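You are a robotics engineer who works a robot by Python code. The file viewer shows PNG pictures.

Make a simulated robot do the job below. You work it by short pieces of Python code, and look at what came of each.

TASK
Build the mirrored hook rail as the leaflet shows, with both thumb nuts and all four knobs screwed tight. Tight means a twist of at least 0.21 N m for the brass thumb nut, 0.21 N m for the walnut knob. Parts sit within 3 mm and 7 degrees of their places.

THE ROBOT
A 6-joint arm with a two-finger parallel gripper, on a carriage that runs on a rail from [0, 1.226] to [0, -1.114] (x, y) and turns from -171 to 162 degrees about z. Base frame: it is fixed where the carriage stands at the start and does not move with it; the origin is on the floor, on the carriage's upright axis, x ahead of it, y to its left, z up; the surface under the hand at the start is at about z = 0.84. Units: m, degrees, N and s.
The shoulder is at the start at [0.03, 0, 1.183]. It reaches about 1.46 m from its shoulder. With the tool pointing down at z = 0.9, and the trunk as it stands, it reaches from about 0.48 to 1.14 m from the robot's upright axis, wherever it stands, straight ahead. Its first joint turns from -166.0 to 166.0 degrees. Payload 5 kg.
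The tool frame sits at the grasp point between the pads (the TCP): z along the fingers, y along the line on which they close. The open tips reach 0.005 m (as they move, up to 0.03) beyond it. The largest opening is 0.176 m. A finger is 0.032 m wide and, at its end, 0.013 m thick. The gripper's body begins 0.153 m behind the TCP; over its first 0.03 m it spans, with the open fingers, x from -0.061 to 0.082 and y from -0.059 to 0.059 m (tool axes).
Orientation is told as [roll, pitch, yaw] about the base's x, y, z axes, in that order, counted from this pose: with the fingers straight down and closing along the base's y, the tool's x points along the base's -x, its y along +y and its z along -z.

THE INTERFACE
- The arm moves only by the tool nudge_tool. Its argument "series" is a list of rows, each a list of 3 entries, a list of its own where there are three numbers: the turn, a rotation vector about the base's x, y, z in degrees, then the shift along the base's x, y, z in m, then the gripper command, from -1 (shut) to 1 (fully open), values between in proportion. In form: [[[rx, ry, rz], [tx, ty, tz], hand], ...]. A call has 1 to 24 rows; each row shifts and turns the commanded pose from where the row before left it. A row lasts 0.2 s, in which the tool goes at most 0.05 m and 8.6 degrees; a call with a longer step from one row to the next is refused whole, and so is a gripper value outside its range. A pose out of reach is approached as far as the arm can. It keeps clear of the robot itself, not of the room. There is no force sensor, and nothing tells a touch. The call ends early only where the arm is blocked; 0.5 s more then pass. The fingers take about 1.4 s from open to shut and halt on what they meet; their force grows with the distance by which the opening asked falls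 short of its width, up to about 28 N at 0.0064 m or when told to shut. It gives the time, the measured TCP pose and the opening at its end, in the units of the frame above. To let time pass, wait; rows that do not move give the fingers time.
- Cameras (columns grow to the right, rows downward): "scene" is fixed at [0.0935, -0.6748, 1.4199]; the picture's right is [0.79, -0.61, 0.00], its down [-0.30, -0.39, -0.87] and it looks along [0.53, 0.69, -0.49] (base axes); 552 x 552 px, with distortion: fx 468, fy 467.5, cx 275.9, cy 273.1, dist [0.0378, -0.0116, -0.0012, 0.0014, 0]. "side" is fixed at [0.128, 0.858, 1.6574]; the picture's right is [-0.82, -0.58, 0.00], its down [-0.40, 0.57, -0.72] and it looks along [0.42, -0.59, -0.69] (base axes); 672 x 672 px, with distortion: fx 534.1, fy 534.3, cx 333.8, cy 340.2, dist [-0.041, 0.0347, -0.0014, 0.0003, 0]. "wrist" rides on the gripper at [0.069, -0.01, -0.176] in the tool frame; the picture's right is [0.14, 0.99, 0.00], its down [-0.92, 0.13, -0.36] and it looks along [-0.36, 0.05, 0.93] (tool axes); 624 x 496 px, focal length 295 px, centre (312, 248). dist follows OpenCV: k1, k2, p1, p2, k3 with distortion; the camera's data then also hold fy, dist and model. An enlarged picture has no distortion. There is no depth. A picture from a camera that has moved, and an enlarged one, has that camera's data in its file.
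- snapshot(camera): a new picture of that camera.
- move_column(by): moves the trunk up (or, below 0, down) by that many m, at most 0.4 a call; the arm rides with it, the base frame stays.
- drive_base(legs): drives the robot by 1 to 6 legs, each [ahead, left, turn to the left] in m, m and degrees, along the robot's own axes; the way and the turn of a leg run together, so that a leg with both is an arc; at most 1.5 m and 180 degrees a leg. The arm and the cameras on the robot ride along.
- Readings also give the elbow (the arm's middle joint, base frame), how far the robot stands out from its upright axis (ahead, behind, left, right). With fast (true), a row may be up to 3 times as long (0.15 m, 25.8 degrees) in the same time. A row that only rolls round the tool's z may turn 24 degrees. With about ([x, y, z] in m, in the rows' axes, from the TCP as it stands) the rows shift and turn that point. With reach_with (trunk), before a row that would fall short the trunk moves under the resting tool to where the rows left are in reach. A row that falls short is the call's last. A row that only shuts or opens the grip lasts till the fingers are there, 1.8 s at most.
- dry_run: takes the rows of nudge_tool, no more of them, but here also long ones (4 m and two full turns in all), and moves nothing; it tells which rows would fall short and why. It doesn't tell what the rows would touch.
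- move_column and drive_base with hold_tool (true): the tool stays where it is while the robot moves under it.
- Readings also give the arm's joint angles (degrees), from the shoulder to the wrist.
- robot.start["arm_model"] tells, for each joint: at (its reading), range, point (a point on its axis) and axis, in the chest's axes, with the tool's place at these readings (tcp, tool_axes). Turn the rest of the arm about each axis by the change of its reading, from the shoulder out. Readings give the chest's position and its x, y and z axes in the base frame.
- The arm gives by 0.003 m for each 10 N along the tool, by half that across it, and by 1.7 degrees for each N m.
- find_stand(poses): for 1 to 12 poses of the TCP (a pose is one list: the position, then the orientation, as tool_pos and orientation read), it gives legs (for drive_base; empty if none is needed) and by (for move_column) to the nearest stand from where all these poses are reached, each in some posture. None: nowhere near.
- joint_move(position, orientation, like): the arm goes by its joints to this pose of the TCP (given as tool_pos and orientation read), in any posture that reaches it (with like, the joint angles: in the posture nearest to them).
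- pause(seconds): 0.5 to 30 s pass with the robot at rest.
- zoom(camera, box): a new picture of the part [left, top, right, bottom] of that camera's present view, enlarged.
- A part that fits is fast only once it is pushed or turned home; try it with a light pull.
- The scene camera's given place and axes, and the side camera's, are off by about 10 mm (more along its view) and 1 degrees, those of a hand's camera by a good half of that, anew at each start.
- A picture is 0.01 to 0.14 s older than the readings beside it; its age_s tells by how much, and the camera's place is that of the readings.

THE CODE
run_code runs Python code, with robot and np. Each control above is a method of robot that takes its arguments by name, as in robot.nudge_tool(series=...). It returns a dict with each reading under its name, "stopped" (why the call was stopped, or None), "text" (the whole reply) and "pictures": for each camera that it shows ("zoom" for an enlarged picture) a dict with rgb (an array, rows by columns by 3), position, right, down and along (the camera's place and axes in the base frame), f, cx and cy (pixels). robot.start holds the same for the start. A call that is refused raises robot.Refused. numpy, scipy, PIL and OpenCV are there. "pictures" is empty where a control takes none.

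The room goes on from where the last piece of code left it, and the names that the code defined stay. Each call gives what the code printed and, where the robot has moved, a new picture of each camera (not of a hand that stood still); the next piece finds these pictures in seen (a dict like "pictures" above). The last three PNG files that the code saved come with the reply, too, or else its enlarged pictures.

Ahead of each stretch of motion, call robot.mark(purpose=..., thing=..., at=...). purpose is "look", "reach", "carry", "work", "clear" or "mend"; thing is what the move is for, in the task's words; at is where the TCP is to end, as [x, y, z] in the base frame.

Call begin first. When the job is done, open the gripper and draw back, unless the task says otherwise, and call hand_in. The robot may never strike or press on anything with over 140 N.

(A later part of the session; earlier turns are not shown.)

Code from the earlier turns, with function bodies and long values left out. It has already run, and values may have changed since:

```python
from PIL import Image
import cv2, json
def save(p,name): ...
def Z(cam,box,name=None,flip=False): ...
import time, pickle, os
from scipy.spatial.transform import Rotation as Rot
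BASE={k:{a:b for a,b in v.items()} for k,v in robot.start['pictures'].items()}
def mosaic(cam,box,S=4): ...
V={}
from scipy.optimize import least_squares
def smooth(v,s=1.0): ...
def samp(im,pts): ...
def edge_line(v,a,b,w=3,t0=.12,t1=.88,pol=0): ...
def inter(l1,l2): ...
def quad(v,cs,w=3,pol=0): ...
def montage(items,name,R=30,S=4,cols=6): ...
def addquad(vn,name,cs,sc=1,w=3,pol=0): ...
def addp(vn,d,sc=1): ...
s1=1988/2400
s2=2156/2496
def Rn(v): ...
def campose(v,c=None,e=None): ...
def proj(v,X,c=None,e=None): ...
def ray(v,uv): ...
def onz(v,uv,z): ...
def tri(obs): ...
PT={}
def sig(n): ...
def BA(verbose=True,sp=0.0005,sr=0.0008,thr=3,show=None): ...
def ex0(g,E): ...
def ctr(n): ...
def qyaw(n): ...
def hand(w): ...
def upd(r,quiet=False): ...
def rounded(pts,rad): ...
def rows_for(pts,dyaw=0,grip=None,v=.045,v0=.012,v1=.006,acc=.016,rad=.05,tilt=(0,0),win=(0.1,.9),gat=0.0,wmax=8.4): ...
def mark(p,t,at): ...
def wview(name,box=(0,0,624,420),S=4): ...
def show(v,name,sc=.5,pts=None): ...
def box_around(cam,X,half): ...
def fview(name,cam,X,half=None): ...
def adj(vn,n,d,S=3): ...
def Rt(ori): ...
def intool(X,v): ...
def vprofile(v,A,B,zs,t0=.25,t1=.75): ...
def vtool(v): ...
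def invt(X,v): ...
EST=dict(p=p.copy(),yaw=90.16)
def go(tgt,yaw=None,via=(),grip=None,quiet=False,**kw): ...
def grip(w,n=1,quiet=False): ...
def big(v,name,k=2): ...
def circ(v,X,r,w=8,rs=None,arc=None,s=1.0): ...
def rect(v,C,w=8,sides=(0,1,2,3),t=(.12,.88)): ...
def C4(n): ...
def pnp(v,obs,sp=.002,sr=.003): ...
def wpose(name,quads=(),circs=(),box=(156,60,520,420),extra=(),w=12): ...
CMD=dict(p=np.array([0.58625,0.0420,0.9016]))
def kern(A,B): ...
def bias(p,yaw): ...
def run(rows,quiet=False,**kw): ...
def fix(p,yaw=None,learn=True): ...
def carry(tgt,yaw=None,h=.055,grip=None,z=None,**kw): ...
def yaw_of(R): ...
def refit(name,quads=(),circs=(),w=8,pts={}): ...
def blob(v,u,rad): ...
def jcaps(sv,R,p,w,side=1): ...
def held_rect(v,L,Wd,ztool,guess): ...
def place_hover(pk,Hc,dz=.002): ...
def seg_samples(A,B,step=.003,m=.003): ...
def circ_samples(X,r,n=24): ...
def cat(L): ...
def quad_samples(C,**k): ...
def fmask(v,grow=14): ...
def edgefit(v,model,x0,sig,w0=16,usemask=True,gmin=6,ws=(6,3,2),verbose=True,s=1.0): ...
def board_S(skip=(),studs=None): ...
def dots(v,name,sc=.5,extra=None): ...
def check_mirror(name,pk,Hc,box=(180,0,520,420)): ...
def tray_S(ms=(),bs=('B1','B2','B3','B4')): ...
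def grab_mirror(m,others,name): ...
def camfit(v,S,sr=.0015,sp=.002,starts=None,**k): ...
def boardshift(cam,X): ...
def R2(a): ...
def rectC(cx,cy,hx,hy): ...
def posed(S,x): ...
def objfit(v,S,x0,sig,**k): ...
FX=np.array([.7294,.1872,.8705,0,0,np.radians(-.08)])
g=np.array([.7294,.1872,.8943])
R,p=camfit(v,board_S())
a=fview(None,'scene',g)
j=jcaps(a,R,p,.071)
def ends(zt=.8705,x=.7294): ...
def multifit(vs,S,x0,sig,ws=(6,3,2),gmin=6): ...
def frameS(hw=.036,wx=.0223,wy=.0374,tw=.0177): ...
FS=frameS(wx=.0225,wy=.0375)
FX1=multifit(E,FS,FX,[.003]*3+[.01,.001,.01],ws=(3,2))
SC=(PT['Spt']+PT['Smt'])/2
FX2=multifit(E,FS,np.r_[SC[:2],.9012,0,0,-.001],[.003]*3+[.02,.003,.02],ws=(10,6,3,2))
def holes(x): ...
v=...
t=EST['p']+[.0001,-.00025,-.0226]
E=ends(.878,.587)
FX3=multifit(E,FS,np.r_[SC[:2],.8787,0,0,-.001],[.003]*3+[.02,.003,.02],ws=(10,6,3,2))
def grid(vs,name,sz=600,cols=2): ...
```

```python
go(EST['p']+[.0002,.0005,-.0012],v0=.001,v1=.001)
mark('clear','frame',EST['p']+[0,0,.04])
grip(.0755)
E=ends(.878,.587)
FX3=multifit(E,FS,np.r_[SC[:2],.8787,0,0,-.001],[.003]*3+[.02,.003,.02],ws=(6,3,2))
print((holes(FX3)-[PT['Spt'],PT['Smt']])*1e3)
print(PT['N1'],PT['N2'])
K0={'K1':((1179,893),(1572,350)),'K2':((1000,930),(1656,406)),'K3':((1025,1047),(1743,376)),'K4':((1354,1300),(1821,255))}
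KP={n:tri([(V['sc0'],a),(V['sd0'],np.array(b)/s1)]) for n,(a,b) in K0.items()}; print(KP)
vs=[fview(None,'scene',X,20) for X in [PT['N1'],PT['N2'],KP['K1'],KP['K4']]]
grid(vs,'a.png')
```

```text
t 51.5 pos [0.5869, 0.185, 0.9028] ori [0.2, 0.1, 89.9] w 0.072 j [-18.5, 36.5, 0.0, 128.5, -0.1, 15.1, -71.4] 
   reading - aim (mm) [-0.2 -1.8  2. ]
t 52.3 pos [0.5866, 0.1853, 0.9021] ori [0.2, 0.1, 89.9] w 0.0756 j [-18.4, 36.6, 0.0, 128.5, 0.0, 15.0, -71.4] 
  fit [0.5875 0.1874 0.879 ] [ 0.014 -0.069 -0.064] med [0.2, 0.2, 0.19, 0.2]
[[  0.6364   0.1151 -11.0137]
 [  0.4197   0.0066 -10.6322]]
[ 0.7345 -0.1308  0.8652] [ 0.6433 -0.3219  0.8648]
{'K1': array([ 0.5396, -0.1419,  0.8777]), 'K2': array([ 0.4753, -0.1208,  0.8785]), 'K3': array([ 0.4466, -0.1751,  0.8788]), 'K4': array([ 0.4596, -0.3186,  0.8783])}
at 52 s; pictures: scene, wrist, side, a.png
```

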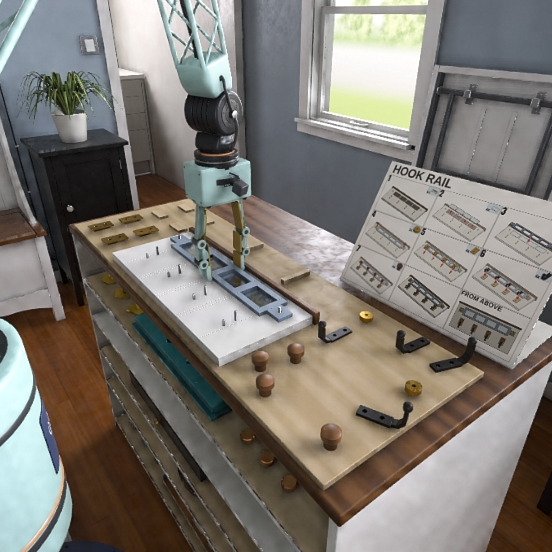

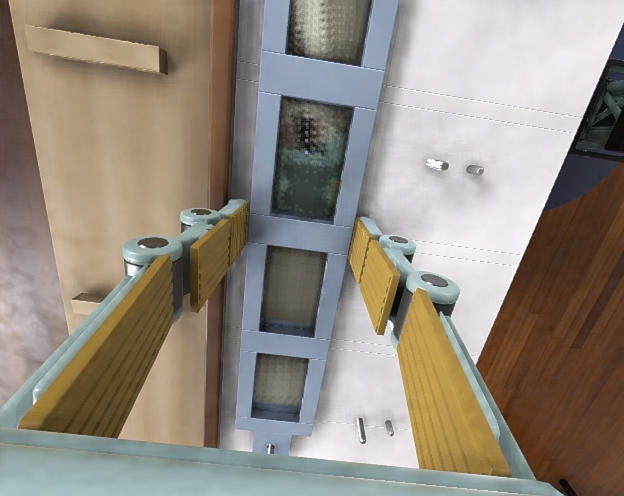

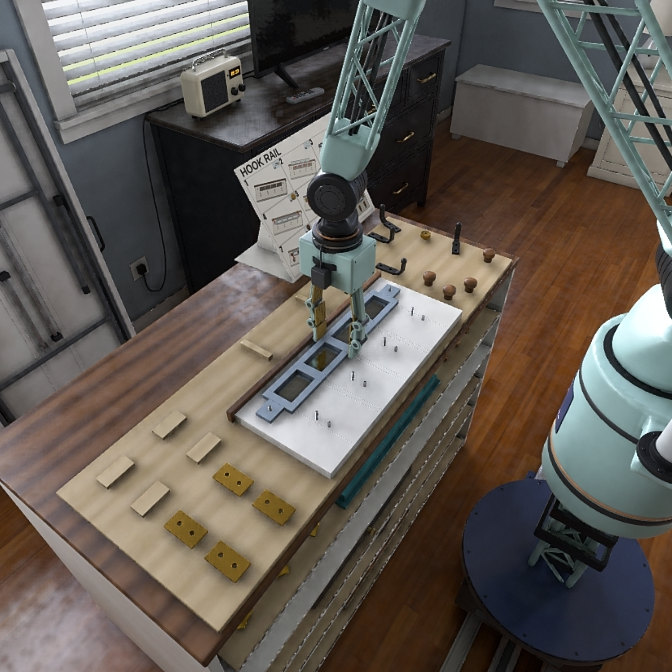

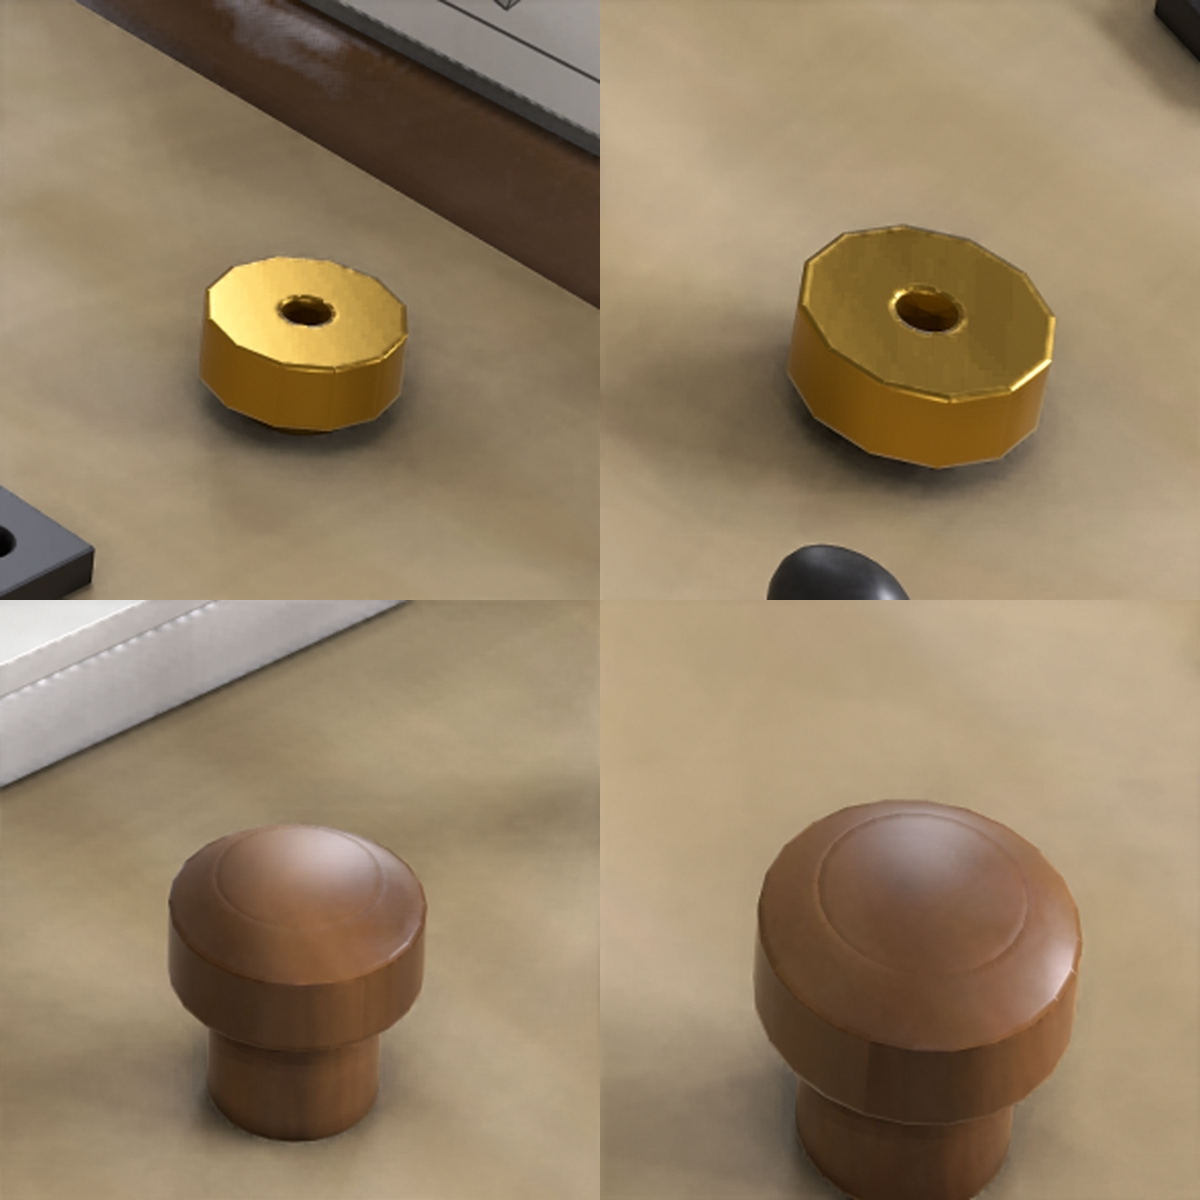

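```python
def polyS(Rv,n=12,z=0,m=.0012,step=.001):
    th=np.arange(n+1)*2*np.pi/n+np.pi/n; P=np.stack([Rv*np.cos(th),Rv*np.sin(th),z+0*th],1)
    return cat([seg_samples(P[i],P[i+1],step=step,m=m) for i in range(n)])
def nutscore(vs,X,Rv,ph):
    s=0
    for v in vs:
        Xs,T=posed(polyS(Rv),np.r_[X,0,0,np.radians(ph)]); P=proj(v,Xs); Tn=proj(v,Xs+T*1e-4)-P; N=np.stack([Tn[:,1],-Tn[:,0]],1); N/=np.linalg.norm(N,axis=1)[:,None]
        im=smooth(v); s+=np.sqrt(np.linalg.norm(samp(im,P+.7*N)-samp(im,P-.7*N),axis=-1)).mean()
    return s
NUT={}
for n in ['N1','N2']:
    vs=[V['w0'],V['sc0'],V['sd0']]
    best=max((nutscore(vs,PT[n],Rv,ph),Rv,ph) for Rv in np.arange(.0125,.0155,.0001) for ph in np.arange(-15,15,1.5)); print(n,best)
    x=multifit(vs,cat([polyS(best[1]),circ_samples(np.zeros(3),.0033)]),np.r_[PT[n],0,0,np.radians(best[2])],[.002]*3+[1e-4,1e-4,.1],ws=(2,1.5)); NUT[n]=x
it=[]
for n in ['N1','N2']:
  for v in vs:
    w=dict(v); w['rgb']=v['rgb'].copy()
    for dz in(0,-.010):
        for q in proj(v,posed(polyS(best[1],z=dz),NUT[n])[0]): w['rgb'][int(round(q[1])),int(round(q[0]))]=(255,0,0) if dz==0 else (0,255,255)
    it.append((w,proj(v,NUT[n][:3]),n))
montage(it,'a.png',R=66,S=3,cols=3)
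print('leaflet',tri([(V['sc0'],(1398,546)),(V['sd0'],np.array([1008,383])/s1)]),tri([(V['w0'],np.array([1401,1447])/s2),(dict(BASE['scene'],cam='scene'),(394,161))]),tri([(V['w0'],np.array([1310,759])/s2),(V['sc0'],(1398,546))]))
r=robot.dry_run(series=[[[0,0,-24],[0,0,-.0002],0.]]);print(r['text'])
```

```text
N1 (np.float32(20.28146), np.float64(0.013499999999999995), np.float64(13.5))
  fit [ 0.7347 -0.1307  0.8651] [-0.     0.    13.926] med [0.37, 0.11, 0.29]
N2 (np.float32(15.189165), np.float64(0.01419999999999999), np.float64(4.5))
  fit [ 0.6435 -0.322   0.8648] [0.    0.    4.421] med [0.22, 0.24, 0.34]
leaflet [0.8231 0.0365 0.8417] [0.9758 0.0429 1.1032] [0.8229 0.0369 0.8416]
every row is in reach
at 52 s; pictures: scene, wrist, side, a.png
```

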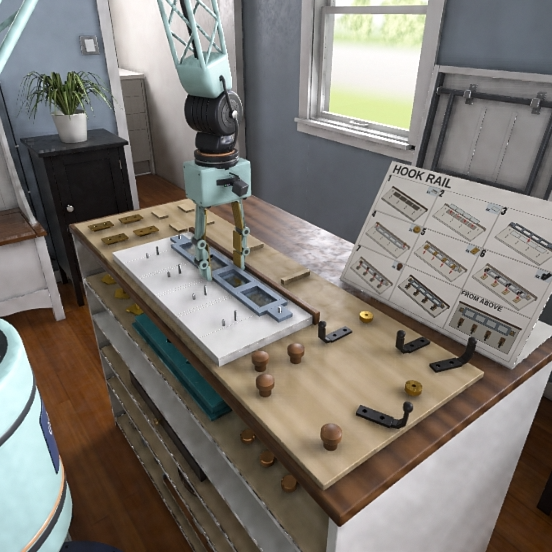

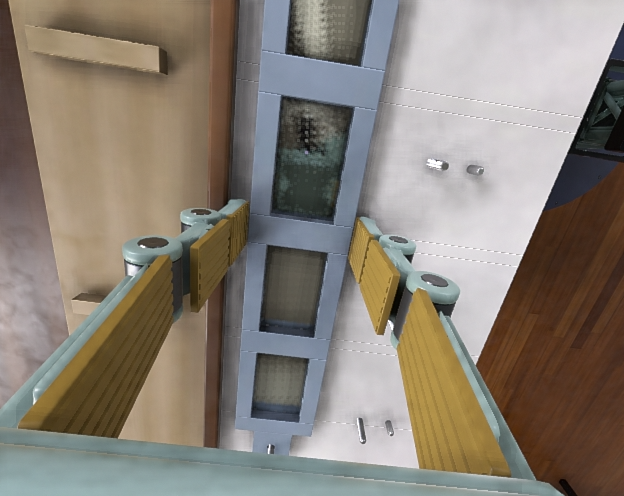

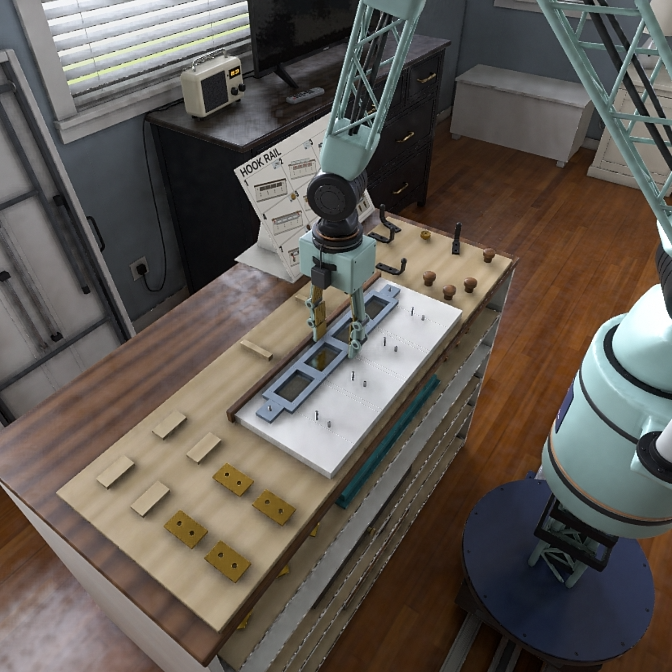

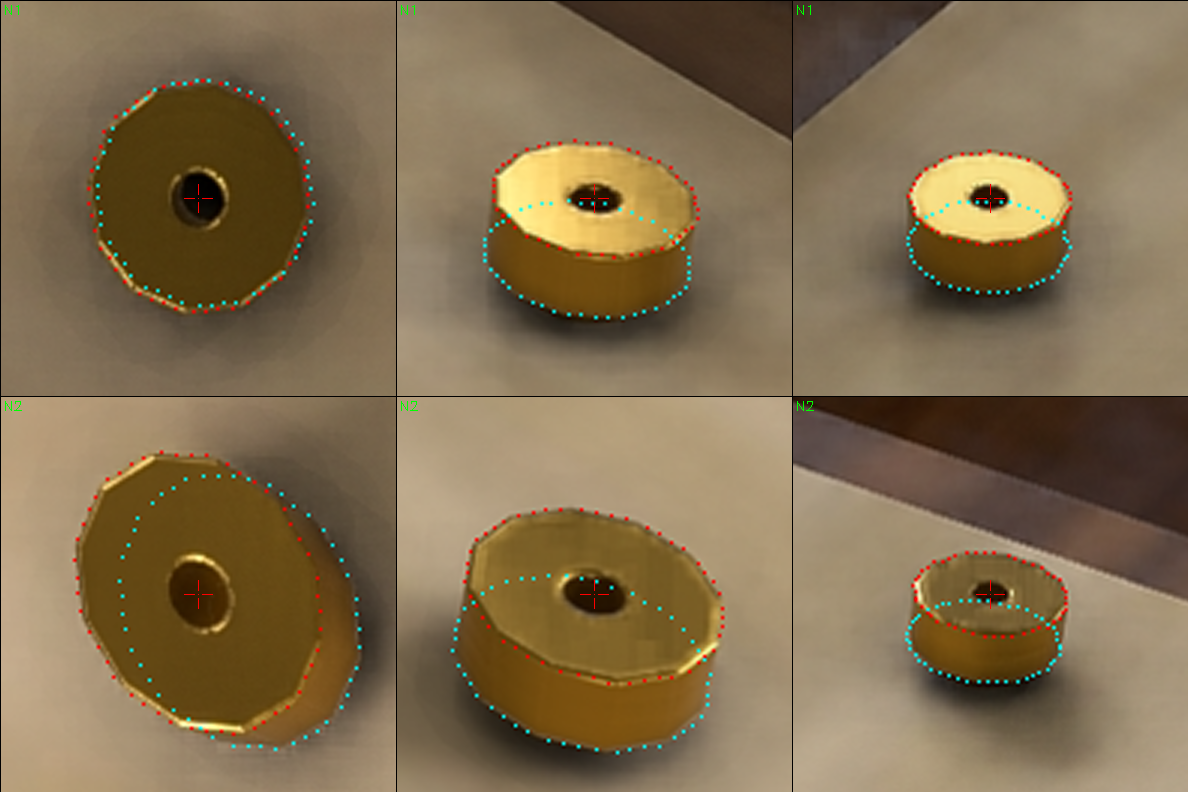

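```python
print(PT['Bmm'],PT['Bmp'])
BZ=.8700
def static_S(frame=True,studs=None,hooks=()):
    Bm,Bp=PT['Bmm'].copy(),PT['Bmp'].copy(); Bm[2]=Bp[2]=BZ; ex=np.cross((Bp-Bm)/np.linalg.norm(Bp-Bm),[0,0,1])
    L=[seg_samples(Bm,Bp,step=.004),seg_samples(Bm,Bm+ex*.215,step=.004),seg_samples(Bp,Bp+ex*.215,step=.004)]
    if frame: L.append(posed(FSl,FXF))
    for n in (studs if studs is not None else ['T1','T2','T3','T4','D1','D2','D3','D4']): L.append(circ_samples(PT[n+'t'],.0015 if n[0]=='D' else .002,16))
    for n in hooks: L+= [circ_samples(PT[n+k],.0038,20) for k in 'ab']
    return cat(L)
FSl=(FS[0][::2],FS[1][::2]); FXF=FX3.copy(); FXF[2]=.8786; FXF[3:5]=0
EST['p']=CMD['p']+bias(EST['p'],90)
g=np.r_[NUT['N1'][:2],.8858]
mark('reach','brass thumb nut',g)
carry(g,yaw=134,z=.945,grip=hand(.042),gat=.2,v1=.002,win=(.2,.8))
v=wview('w22',(0,0,624,440)); R,p=camfit(v,cat([static_S(hooks=['H1']),posed(polyS(.0142),NUT['N1'])]),usemask=False); dots(v,'a.png')
print('nut in tool',invt(NUT['N1'][:3],v)*1e3)
a=fview(None,'scene',g); b=fview(None,'side',g); grid([a,b],'b.png')
```

```text
[ 0.4183 -0.0731  0.87  ] [0.4188 0.4486 0.8699]
t 55.4 pos [0.7358, -0.1301, 0.8862] ori [-0.1, -0.2, 133.7] w 0.0414 j [10.5, 43.2, 0.0, 111.5, 0.2, 25.4, -144.4] 
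   reading - aim (mm) [-0.3 -0.3  1.1]
  inl 89 med 0.21 tool [ 0.7362 -0.1311  0.888 ] [  0.25   0.53 133.73] e [-0.61 -0.41 -0.02] minus aim [ 1.5  -0.48  2.2 ]
nut in tool [-1.595   0.6524 22.9385]
at 55 s; pictures: scene, wrist, side, a.png, b.png
```

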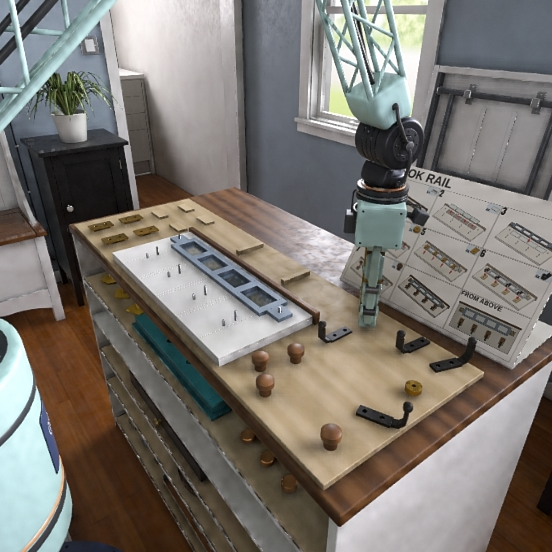

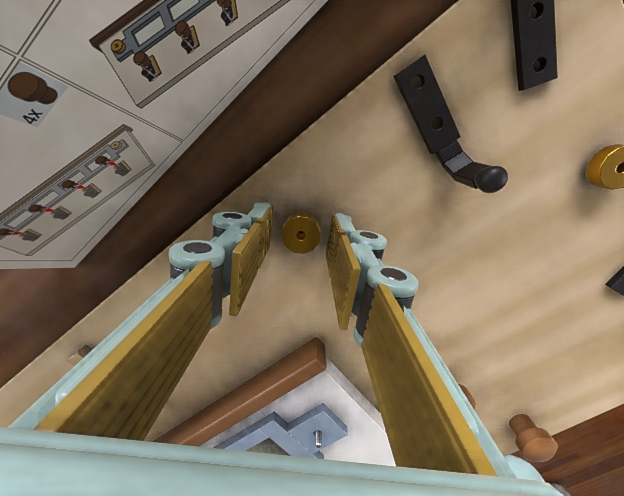

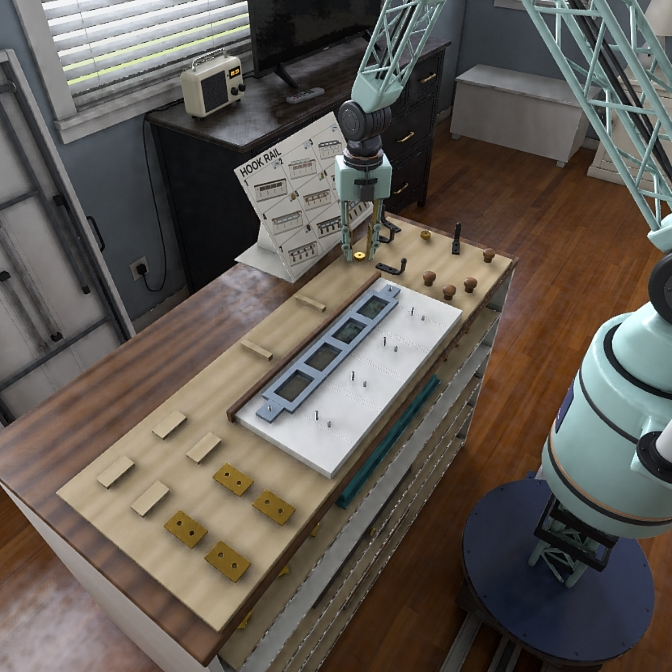

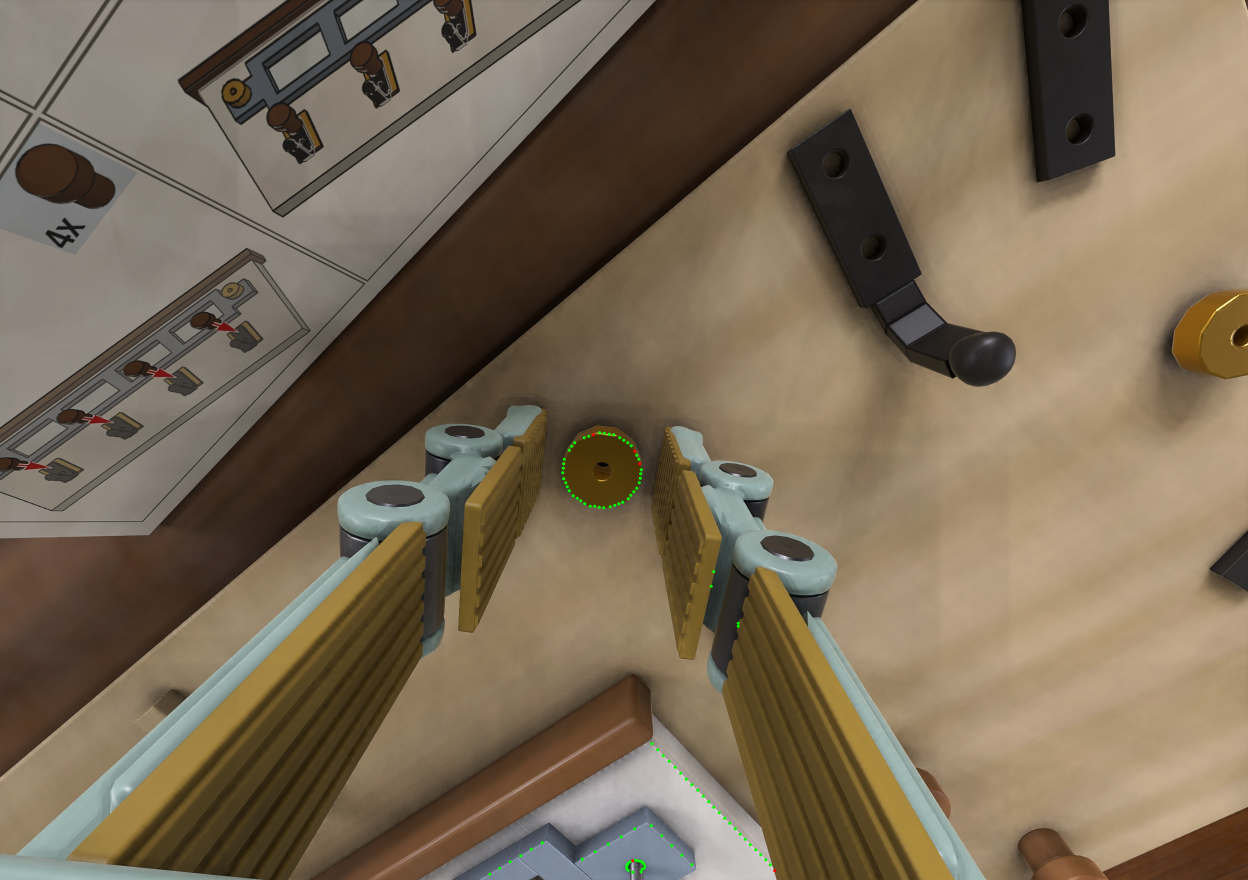

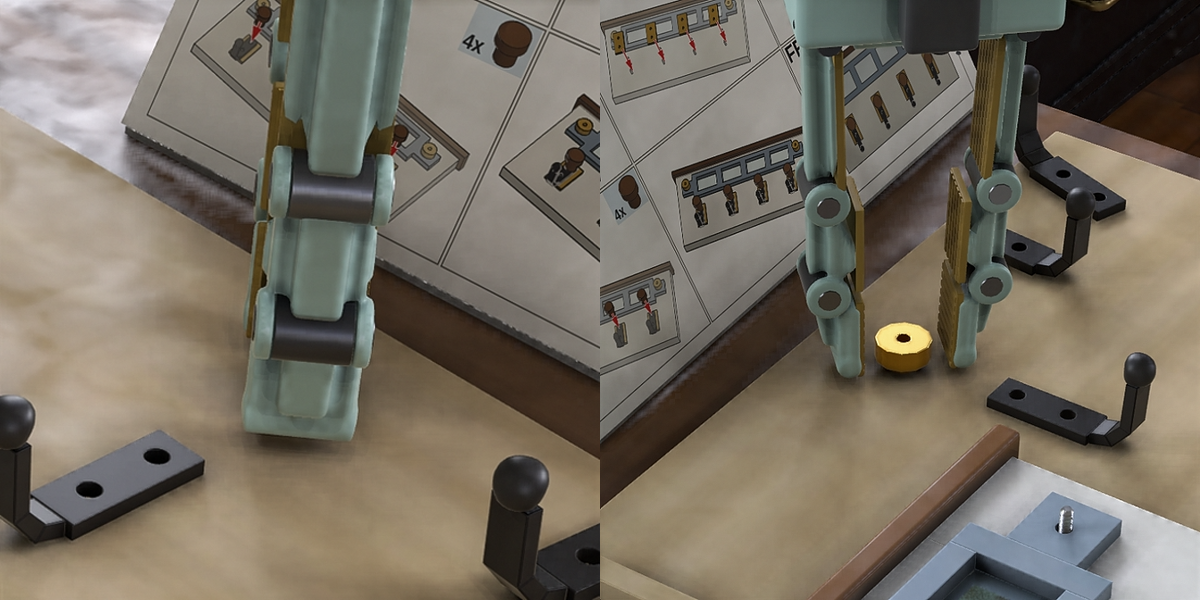

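```python
v=V['w22']; Sx=cat([static_S(hooks=['H2','H3']),posed(polyS(.0142),NUT['N1']),posed(polyS(.0142),NUT['N2'])])
R,p=camfit(v,Sx,usemask=False,sr=.001); dots(v,'a.png')
print('nut in tool',invt(NUT['N1'][:3],v)*1e3)
j=jcaps(b,R,p,.0414,side=-1)
```

```text
inl 124 med 0.45 tool [ 0.7358 -0.1308  0.8858] [  0.02  -0.08 133.73] e [-0.01 -0.14 -0.01] minus aim [ 1.05 -0.14 -0.02]
nut in tool [-0.7945  0.6593 20.7287]
    p1 [896. 434.] tool [-17.1  40.  -65.5] z 0.9513
    m1 [512. 466.] tool [-17.1 -40.3 -65.5] z 0.9513
    p2 [877. 642.] tool [-17.1  38.8 -15.2] z 0.9010
    m2 [514. 673.] tool [-17.1 -39.  -15.4] z 0.9012
at 55 s; pictures: a.png
```

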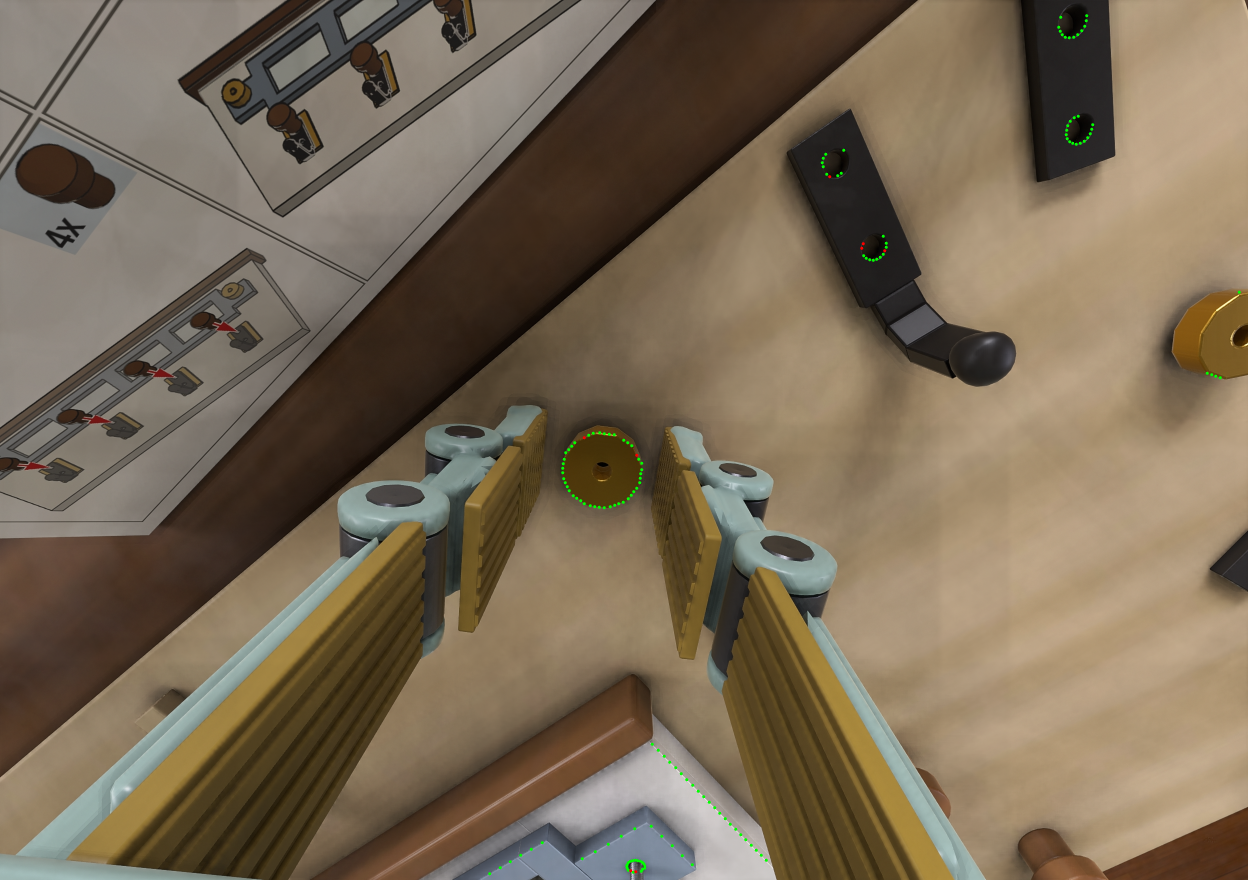

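```python
fix(p,133.73)
go(np.r_[NUT['N1'][:2],EST['p'][2]+.0008],grip=hand(.033),quiet=True)
grip(.018)
v=wview('w23',(156,0,624,440)); R,p=camfit(v,static_S(hooks=['H2','H3']),usemask=False,sr=.001)
x=objfit(v,polyS(.0141),NUT['N1'],[.002,.002,1e-5,1e-5,1e-5,.1],usemask=False,w0=8); print(x[:3],np.degrees(x[5])); dots(v,'a.png',.8)
NH=invt(x[:3],v); print('nut in tool',NH*1e3)
b=fview(None,'side',g); j=jcaps(b,R,p,.0274,side=-1); save(b,'b.png')
```

```text
bias [ 1.07 -0.07 -0.76]
t 57.0 pos [0.7339, -0.1302, 0.888] ori [-0.1, -0.1, 133.7] w 0.0272 j [10.5, 43.0, 0.0, 111.7, 0.1, 25.3, -144.3] 
  inl 81 med 0.52 tool [ 0.7344 -0.1309  0.8868] [  0.09  -0.01 133.73] e [-0.01 -0.   -0.05] minus aim [-0.34 -0.26  0.23]
  edgefit n 47/48 med 0.39 px shift [2. 1.]
[ 0.7343 -0.1308  0.8651] 13.952019189796468
nut in tool [-0.1717 -0.0388 21.7584]
    p1 [866. 433.] tool [-17.1  32.4 -65.9] z 0.9528
    m1 [556. 459.] tool [-17.1 -32.4 -66.1] z 0.9528
    p2 [848. 641.] tool [-17.1  31.2 -15.7] z 0.9025
    m2 [556. 666.] tool [-17.1 -31.3 -15.9] z 0.9027
at 57 s; pictures: scene, wrist, side, a.png, b.png
```

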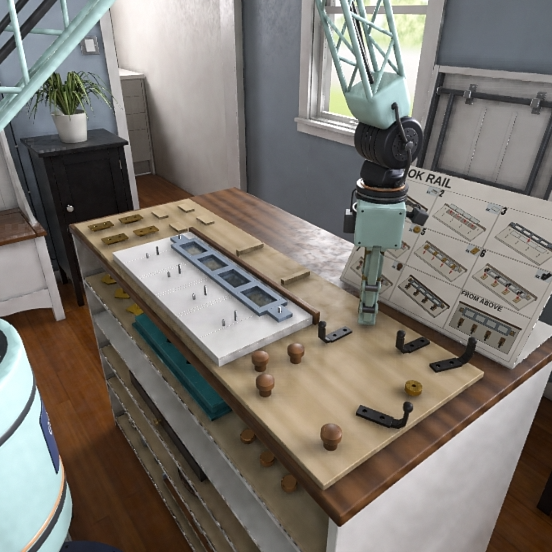

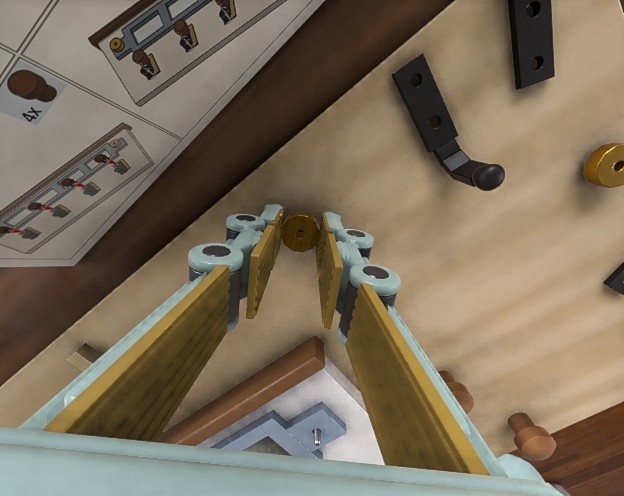

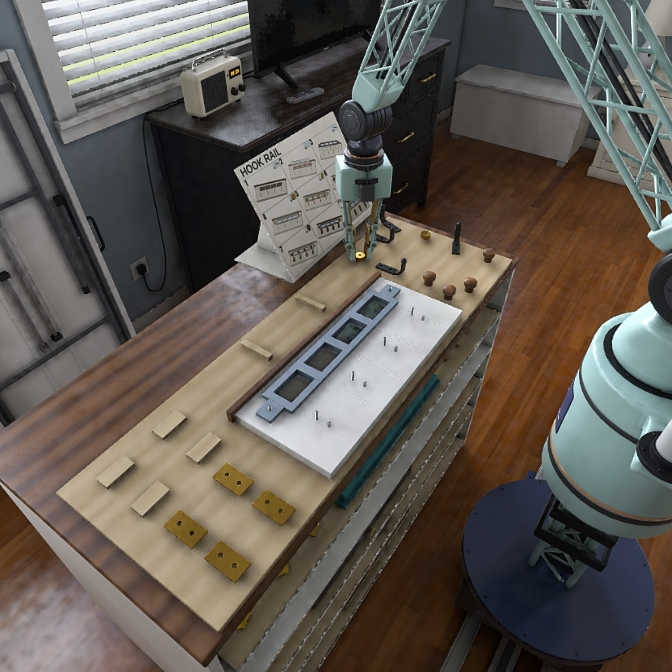

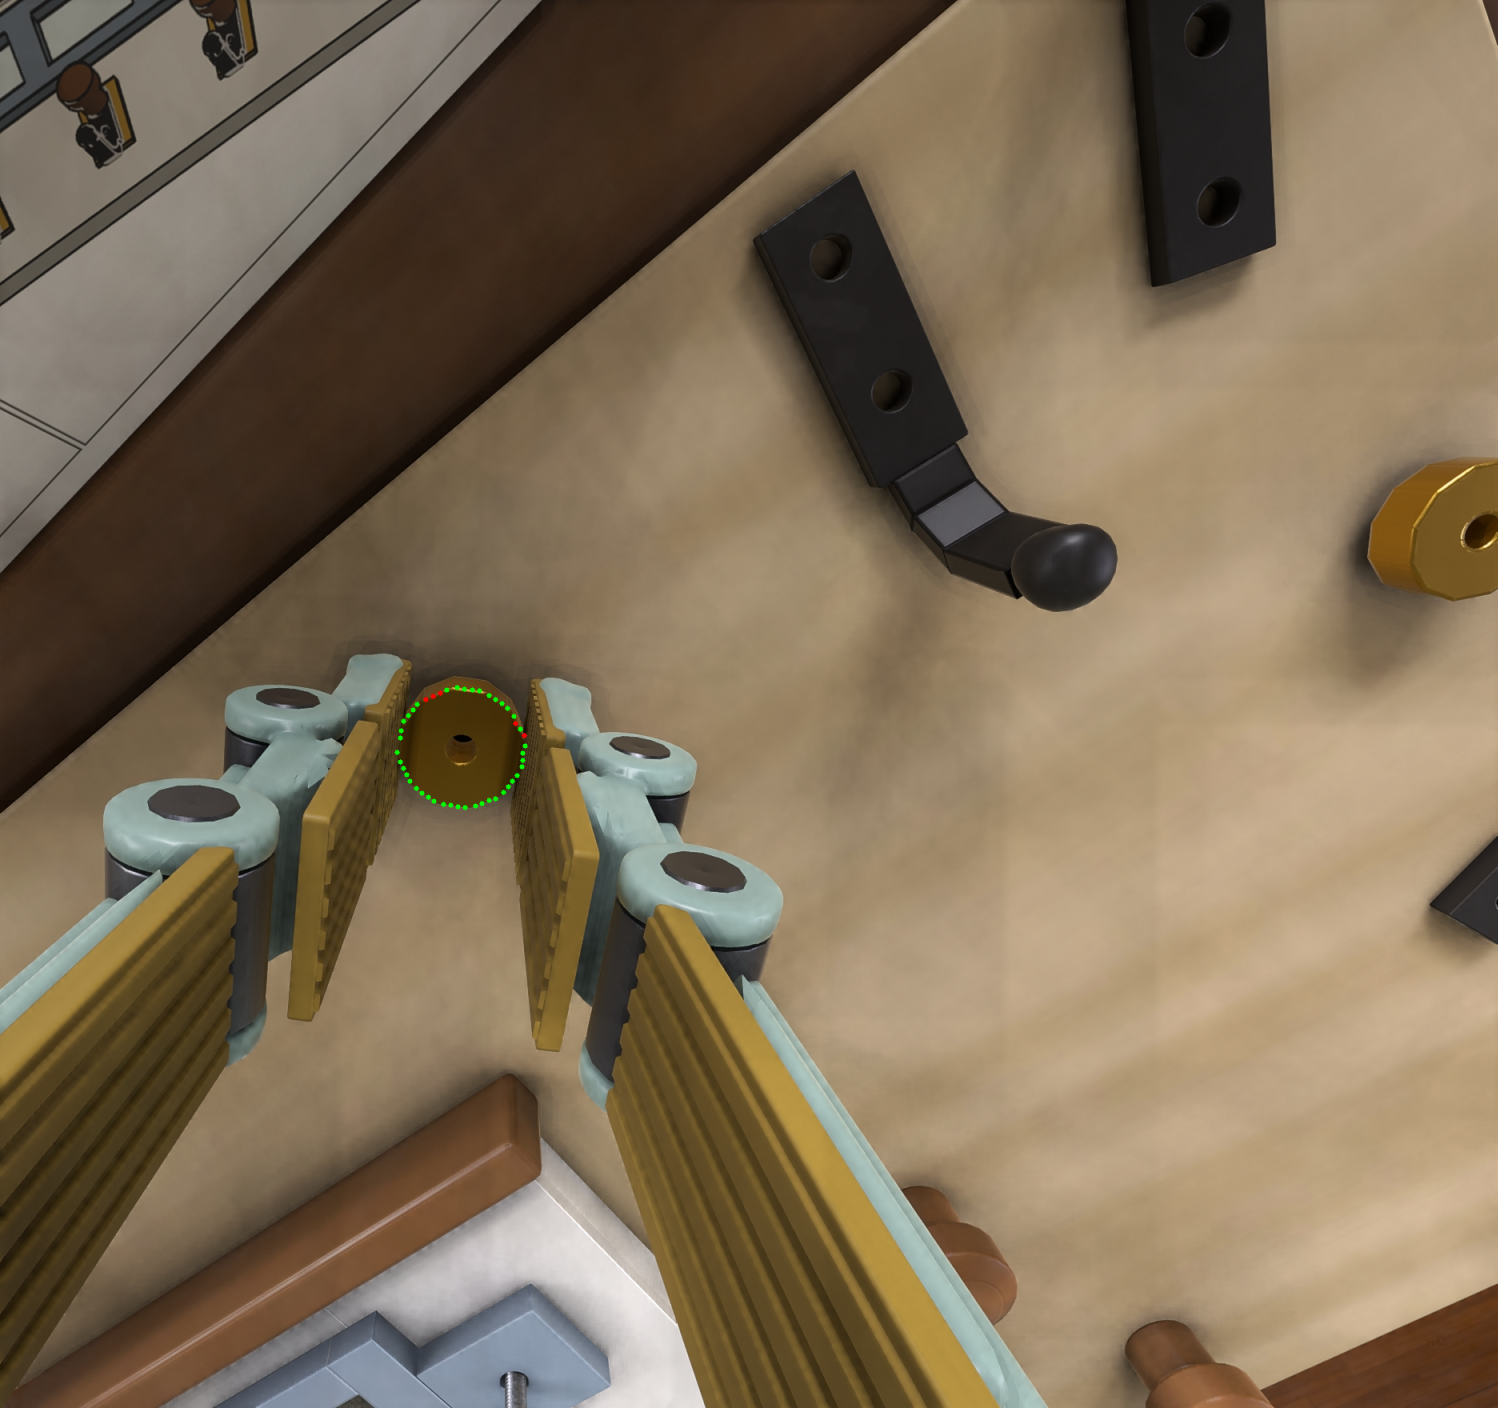

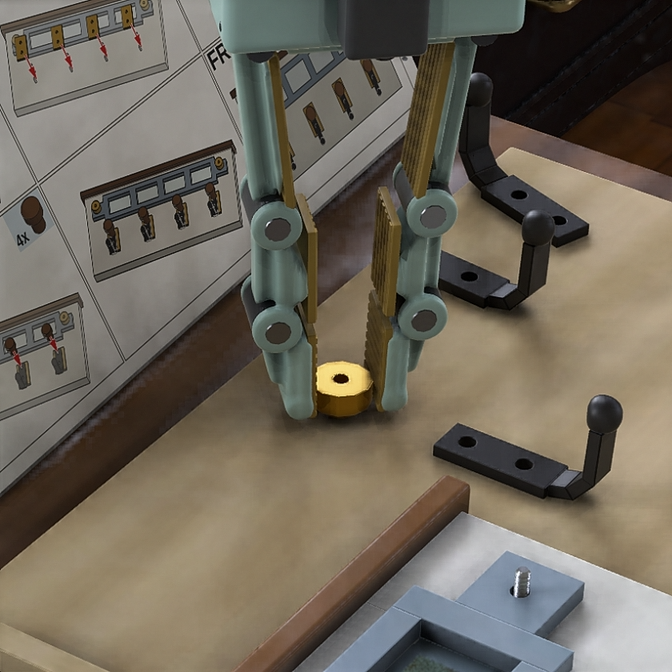

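```python
fix(p,133.73)
t=np.r_[PT['Smt'][:2],.9278]
mark('carry','brass thumb nut',t-[0,0,.004])
carry(t,yaw=164,z=.95,v1=.002,rad=.03)
v=wview('w24',(0,0,624,440)); R,p=camfit(v,static_S(hooks=['H1']),usemask=False,sr=.001); dots(v,'a.png')
print('nut - stud',(p+R@NH-PT['Smt'])*1e3)
a=fview(None,'scene',PT['Smt']+[0,0,.01],30); b=fview(None,'side',PT['Smt']+[0,0,.01],30); grid([a,b],'b.png')
```

```text
bias [ 0.73 -0.33 -0.53]
t 59.5 pos [0.5877, -0.0314, 0.9292] ori [-0.1, -0.1, 164.0] w 0.0272 j [3.3, 32.9, 0.0, 131.9, 0.3, 15.1, -167.6] 
   reading - aim (mm) [0.9 0.2 1.2]
  inl 242 med 0.45 tool [ 0.5866 -0.0312  0.9272] [ -0.14  -0.07 164.15] e [ 0.06  0.09 -0.  ] minus aim [-0.27 -0.11 -0.6 ]
nut - stud [-0.4374  0.0342 15.8851]
at 59 s; pictures: scene, wrist, side, a.png, b.png
```

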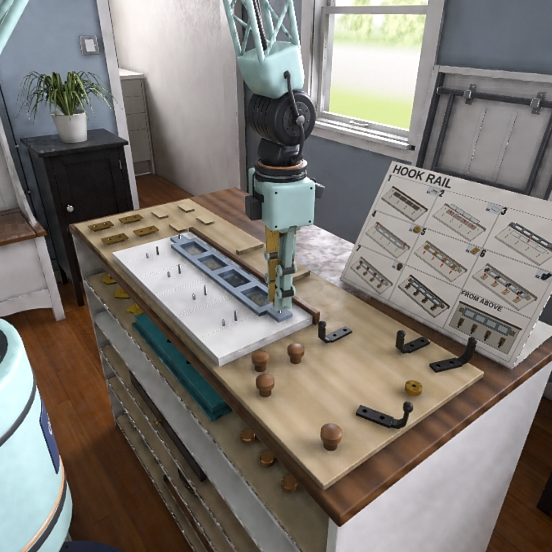

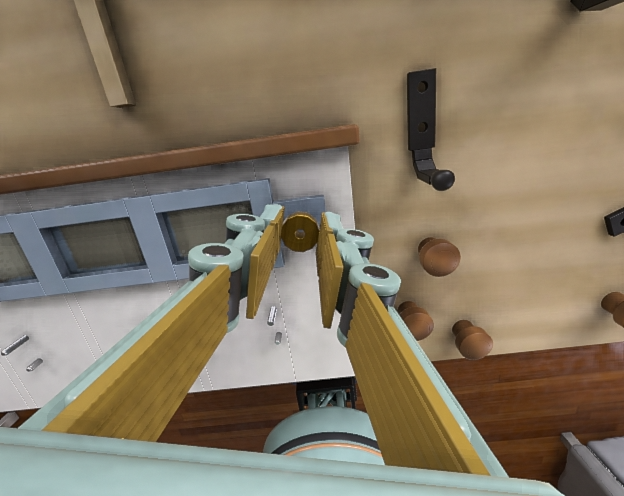

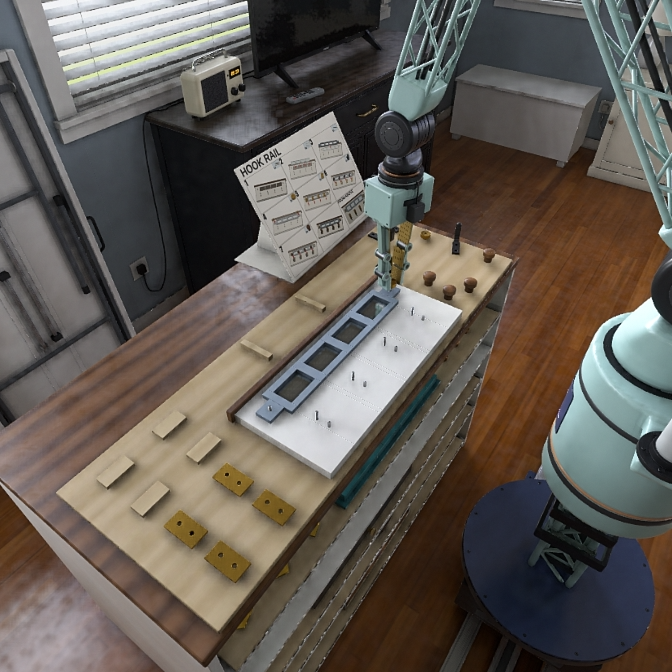

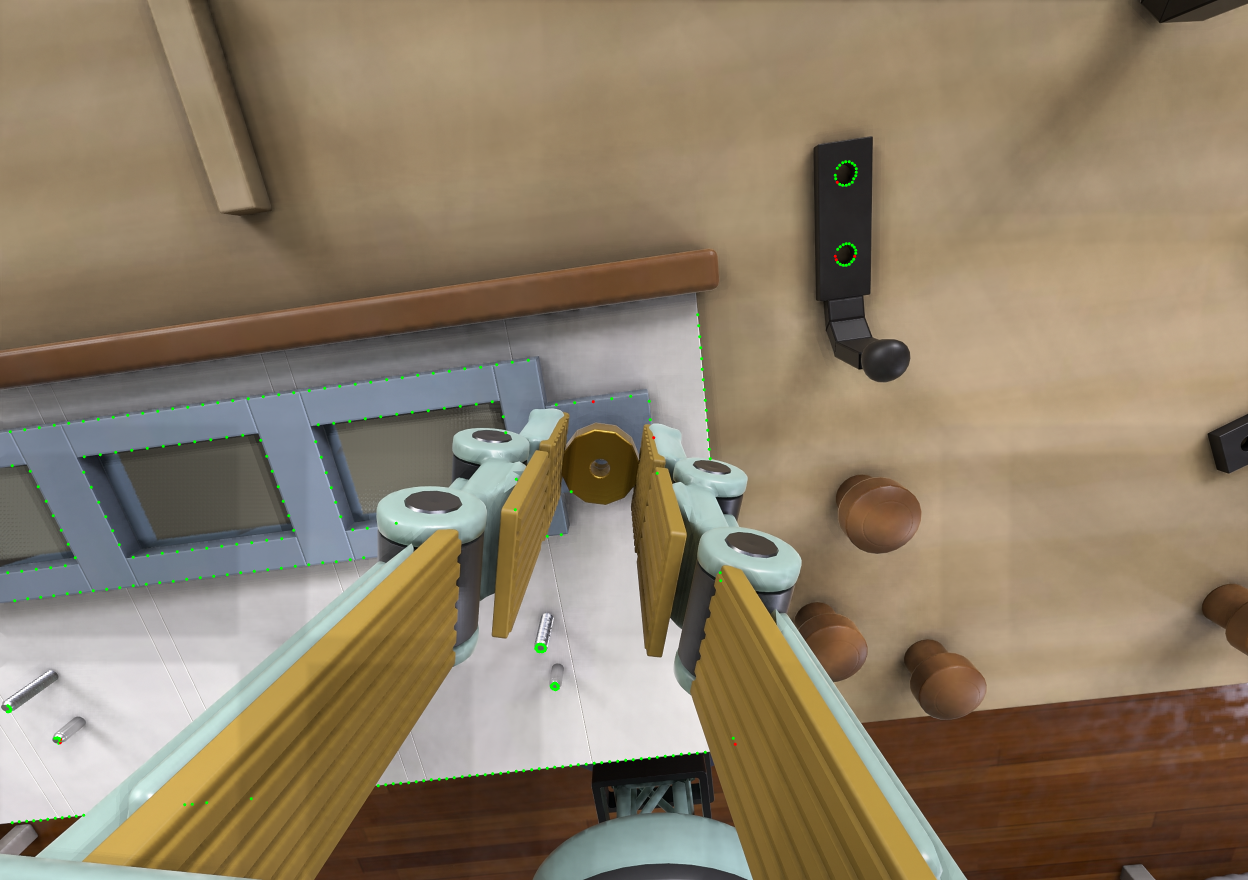

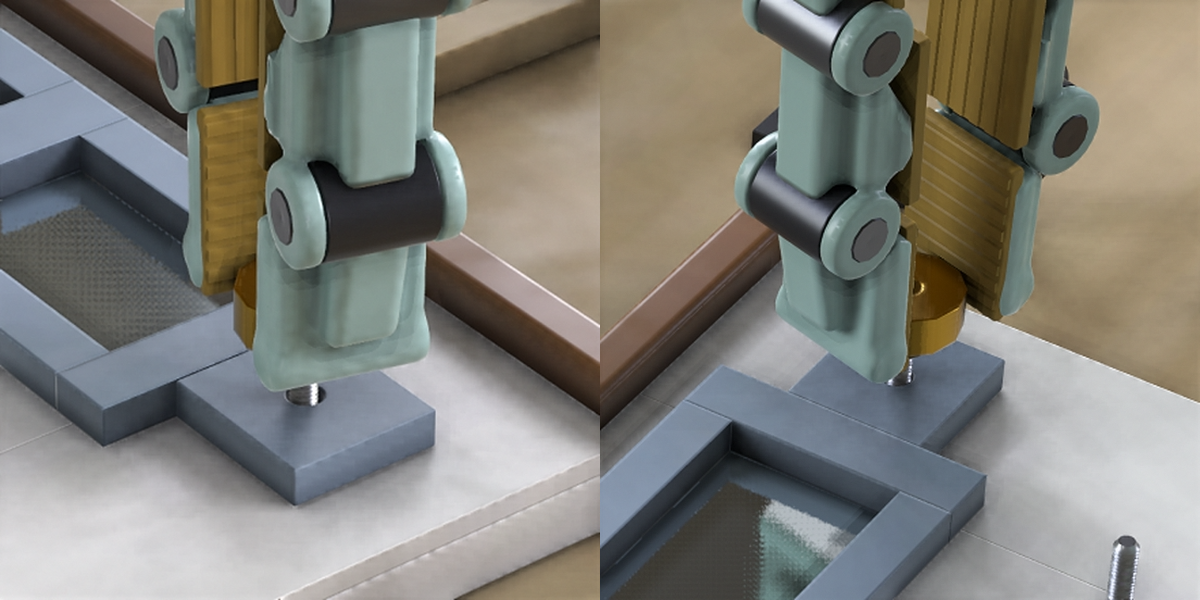

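```python
fix(p,164.15)
def nut_in_hand(v,z):
    R,p=vtool(v); x=objfit(v,polyS(.0141),np.r_[p+R@[0,0,z],0,0,np.radians(yaw_of(R))],[.002,.002,1e-5,1e-5,1e-5,.2],usemask=False,w0=10,verbose=False)
    h=invt(x[:3],v); print('  nut in tool',(h*1e3).round(2),'phase to hand',round((np.degrees(x[5])-yaw_of(R)+15)%30-15,2)); return h
nut_in_hand(v,NH[2])
mark('work','brass thumb nut',EST['p']-[0,0,.013])
t=EST['p']+[.0004,0,-.0048]
go(t,via=[t+[0,0,.004]],v=.002,v0=.001,v1=.001,rad=.001)
v=wview('w25',(0,100,520,440)); R,p=camfit(v,static_S(hooks=['H1']),usemask=False,sr=.001)
h=nut_in_hand(v,NH[2]); print('nut - stud',(p+R@h-PT['Smt'])*1e3)
def crop(v,X,half,name,S=3): montage([(v,proj(v,X),'')],name,R=half,S=S,cols=1)
crop(v,p+R@h,130,'a.png')
```

```text
bias [ 0.59  0.09 -1.36]
  nut in tool [-0.27 -0.01 21.76] phase to hand 1.11
t 60.5 pos [0.588, -0.0321, 0.924] ori [-0.1, 0.0, 164.0] w 0.0272 j [3.3, 33.5, 0.0, 131.9, 0.4, 14.5, -167.7] 
   reading - aim (mm) [ 1.  -0.9  1.6]
  inl 223 med 0.35 tool [ 0.5873 -0.0315  0.9219] [ -0.13  -0.08 164.14] e [0.11 0.13 0.1 ] minus aim [ 0.25 -0.27 -0.46]
  nut in tool [-0.28 -0.02 21.76] phase to hand 1.21
nut - stud [ 0.0992 -0.2276 10.6277]
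at 61 s; pictures: scene, wrist, side, a.png
```

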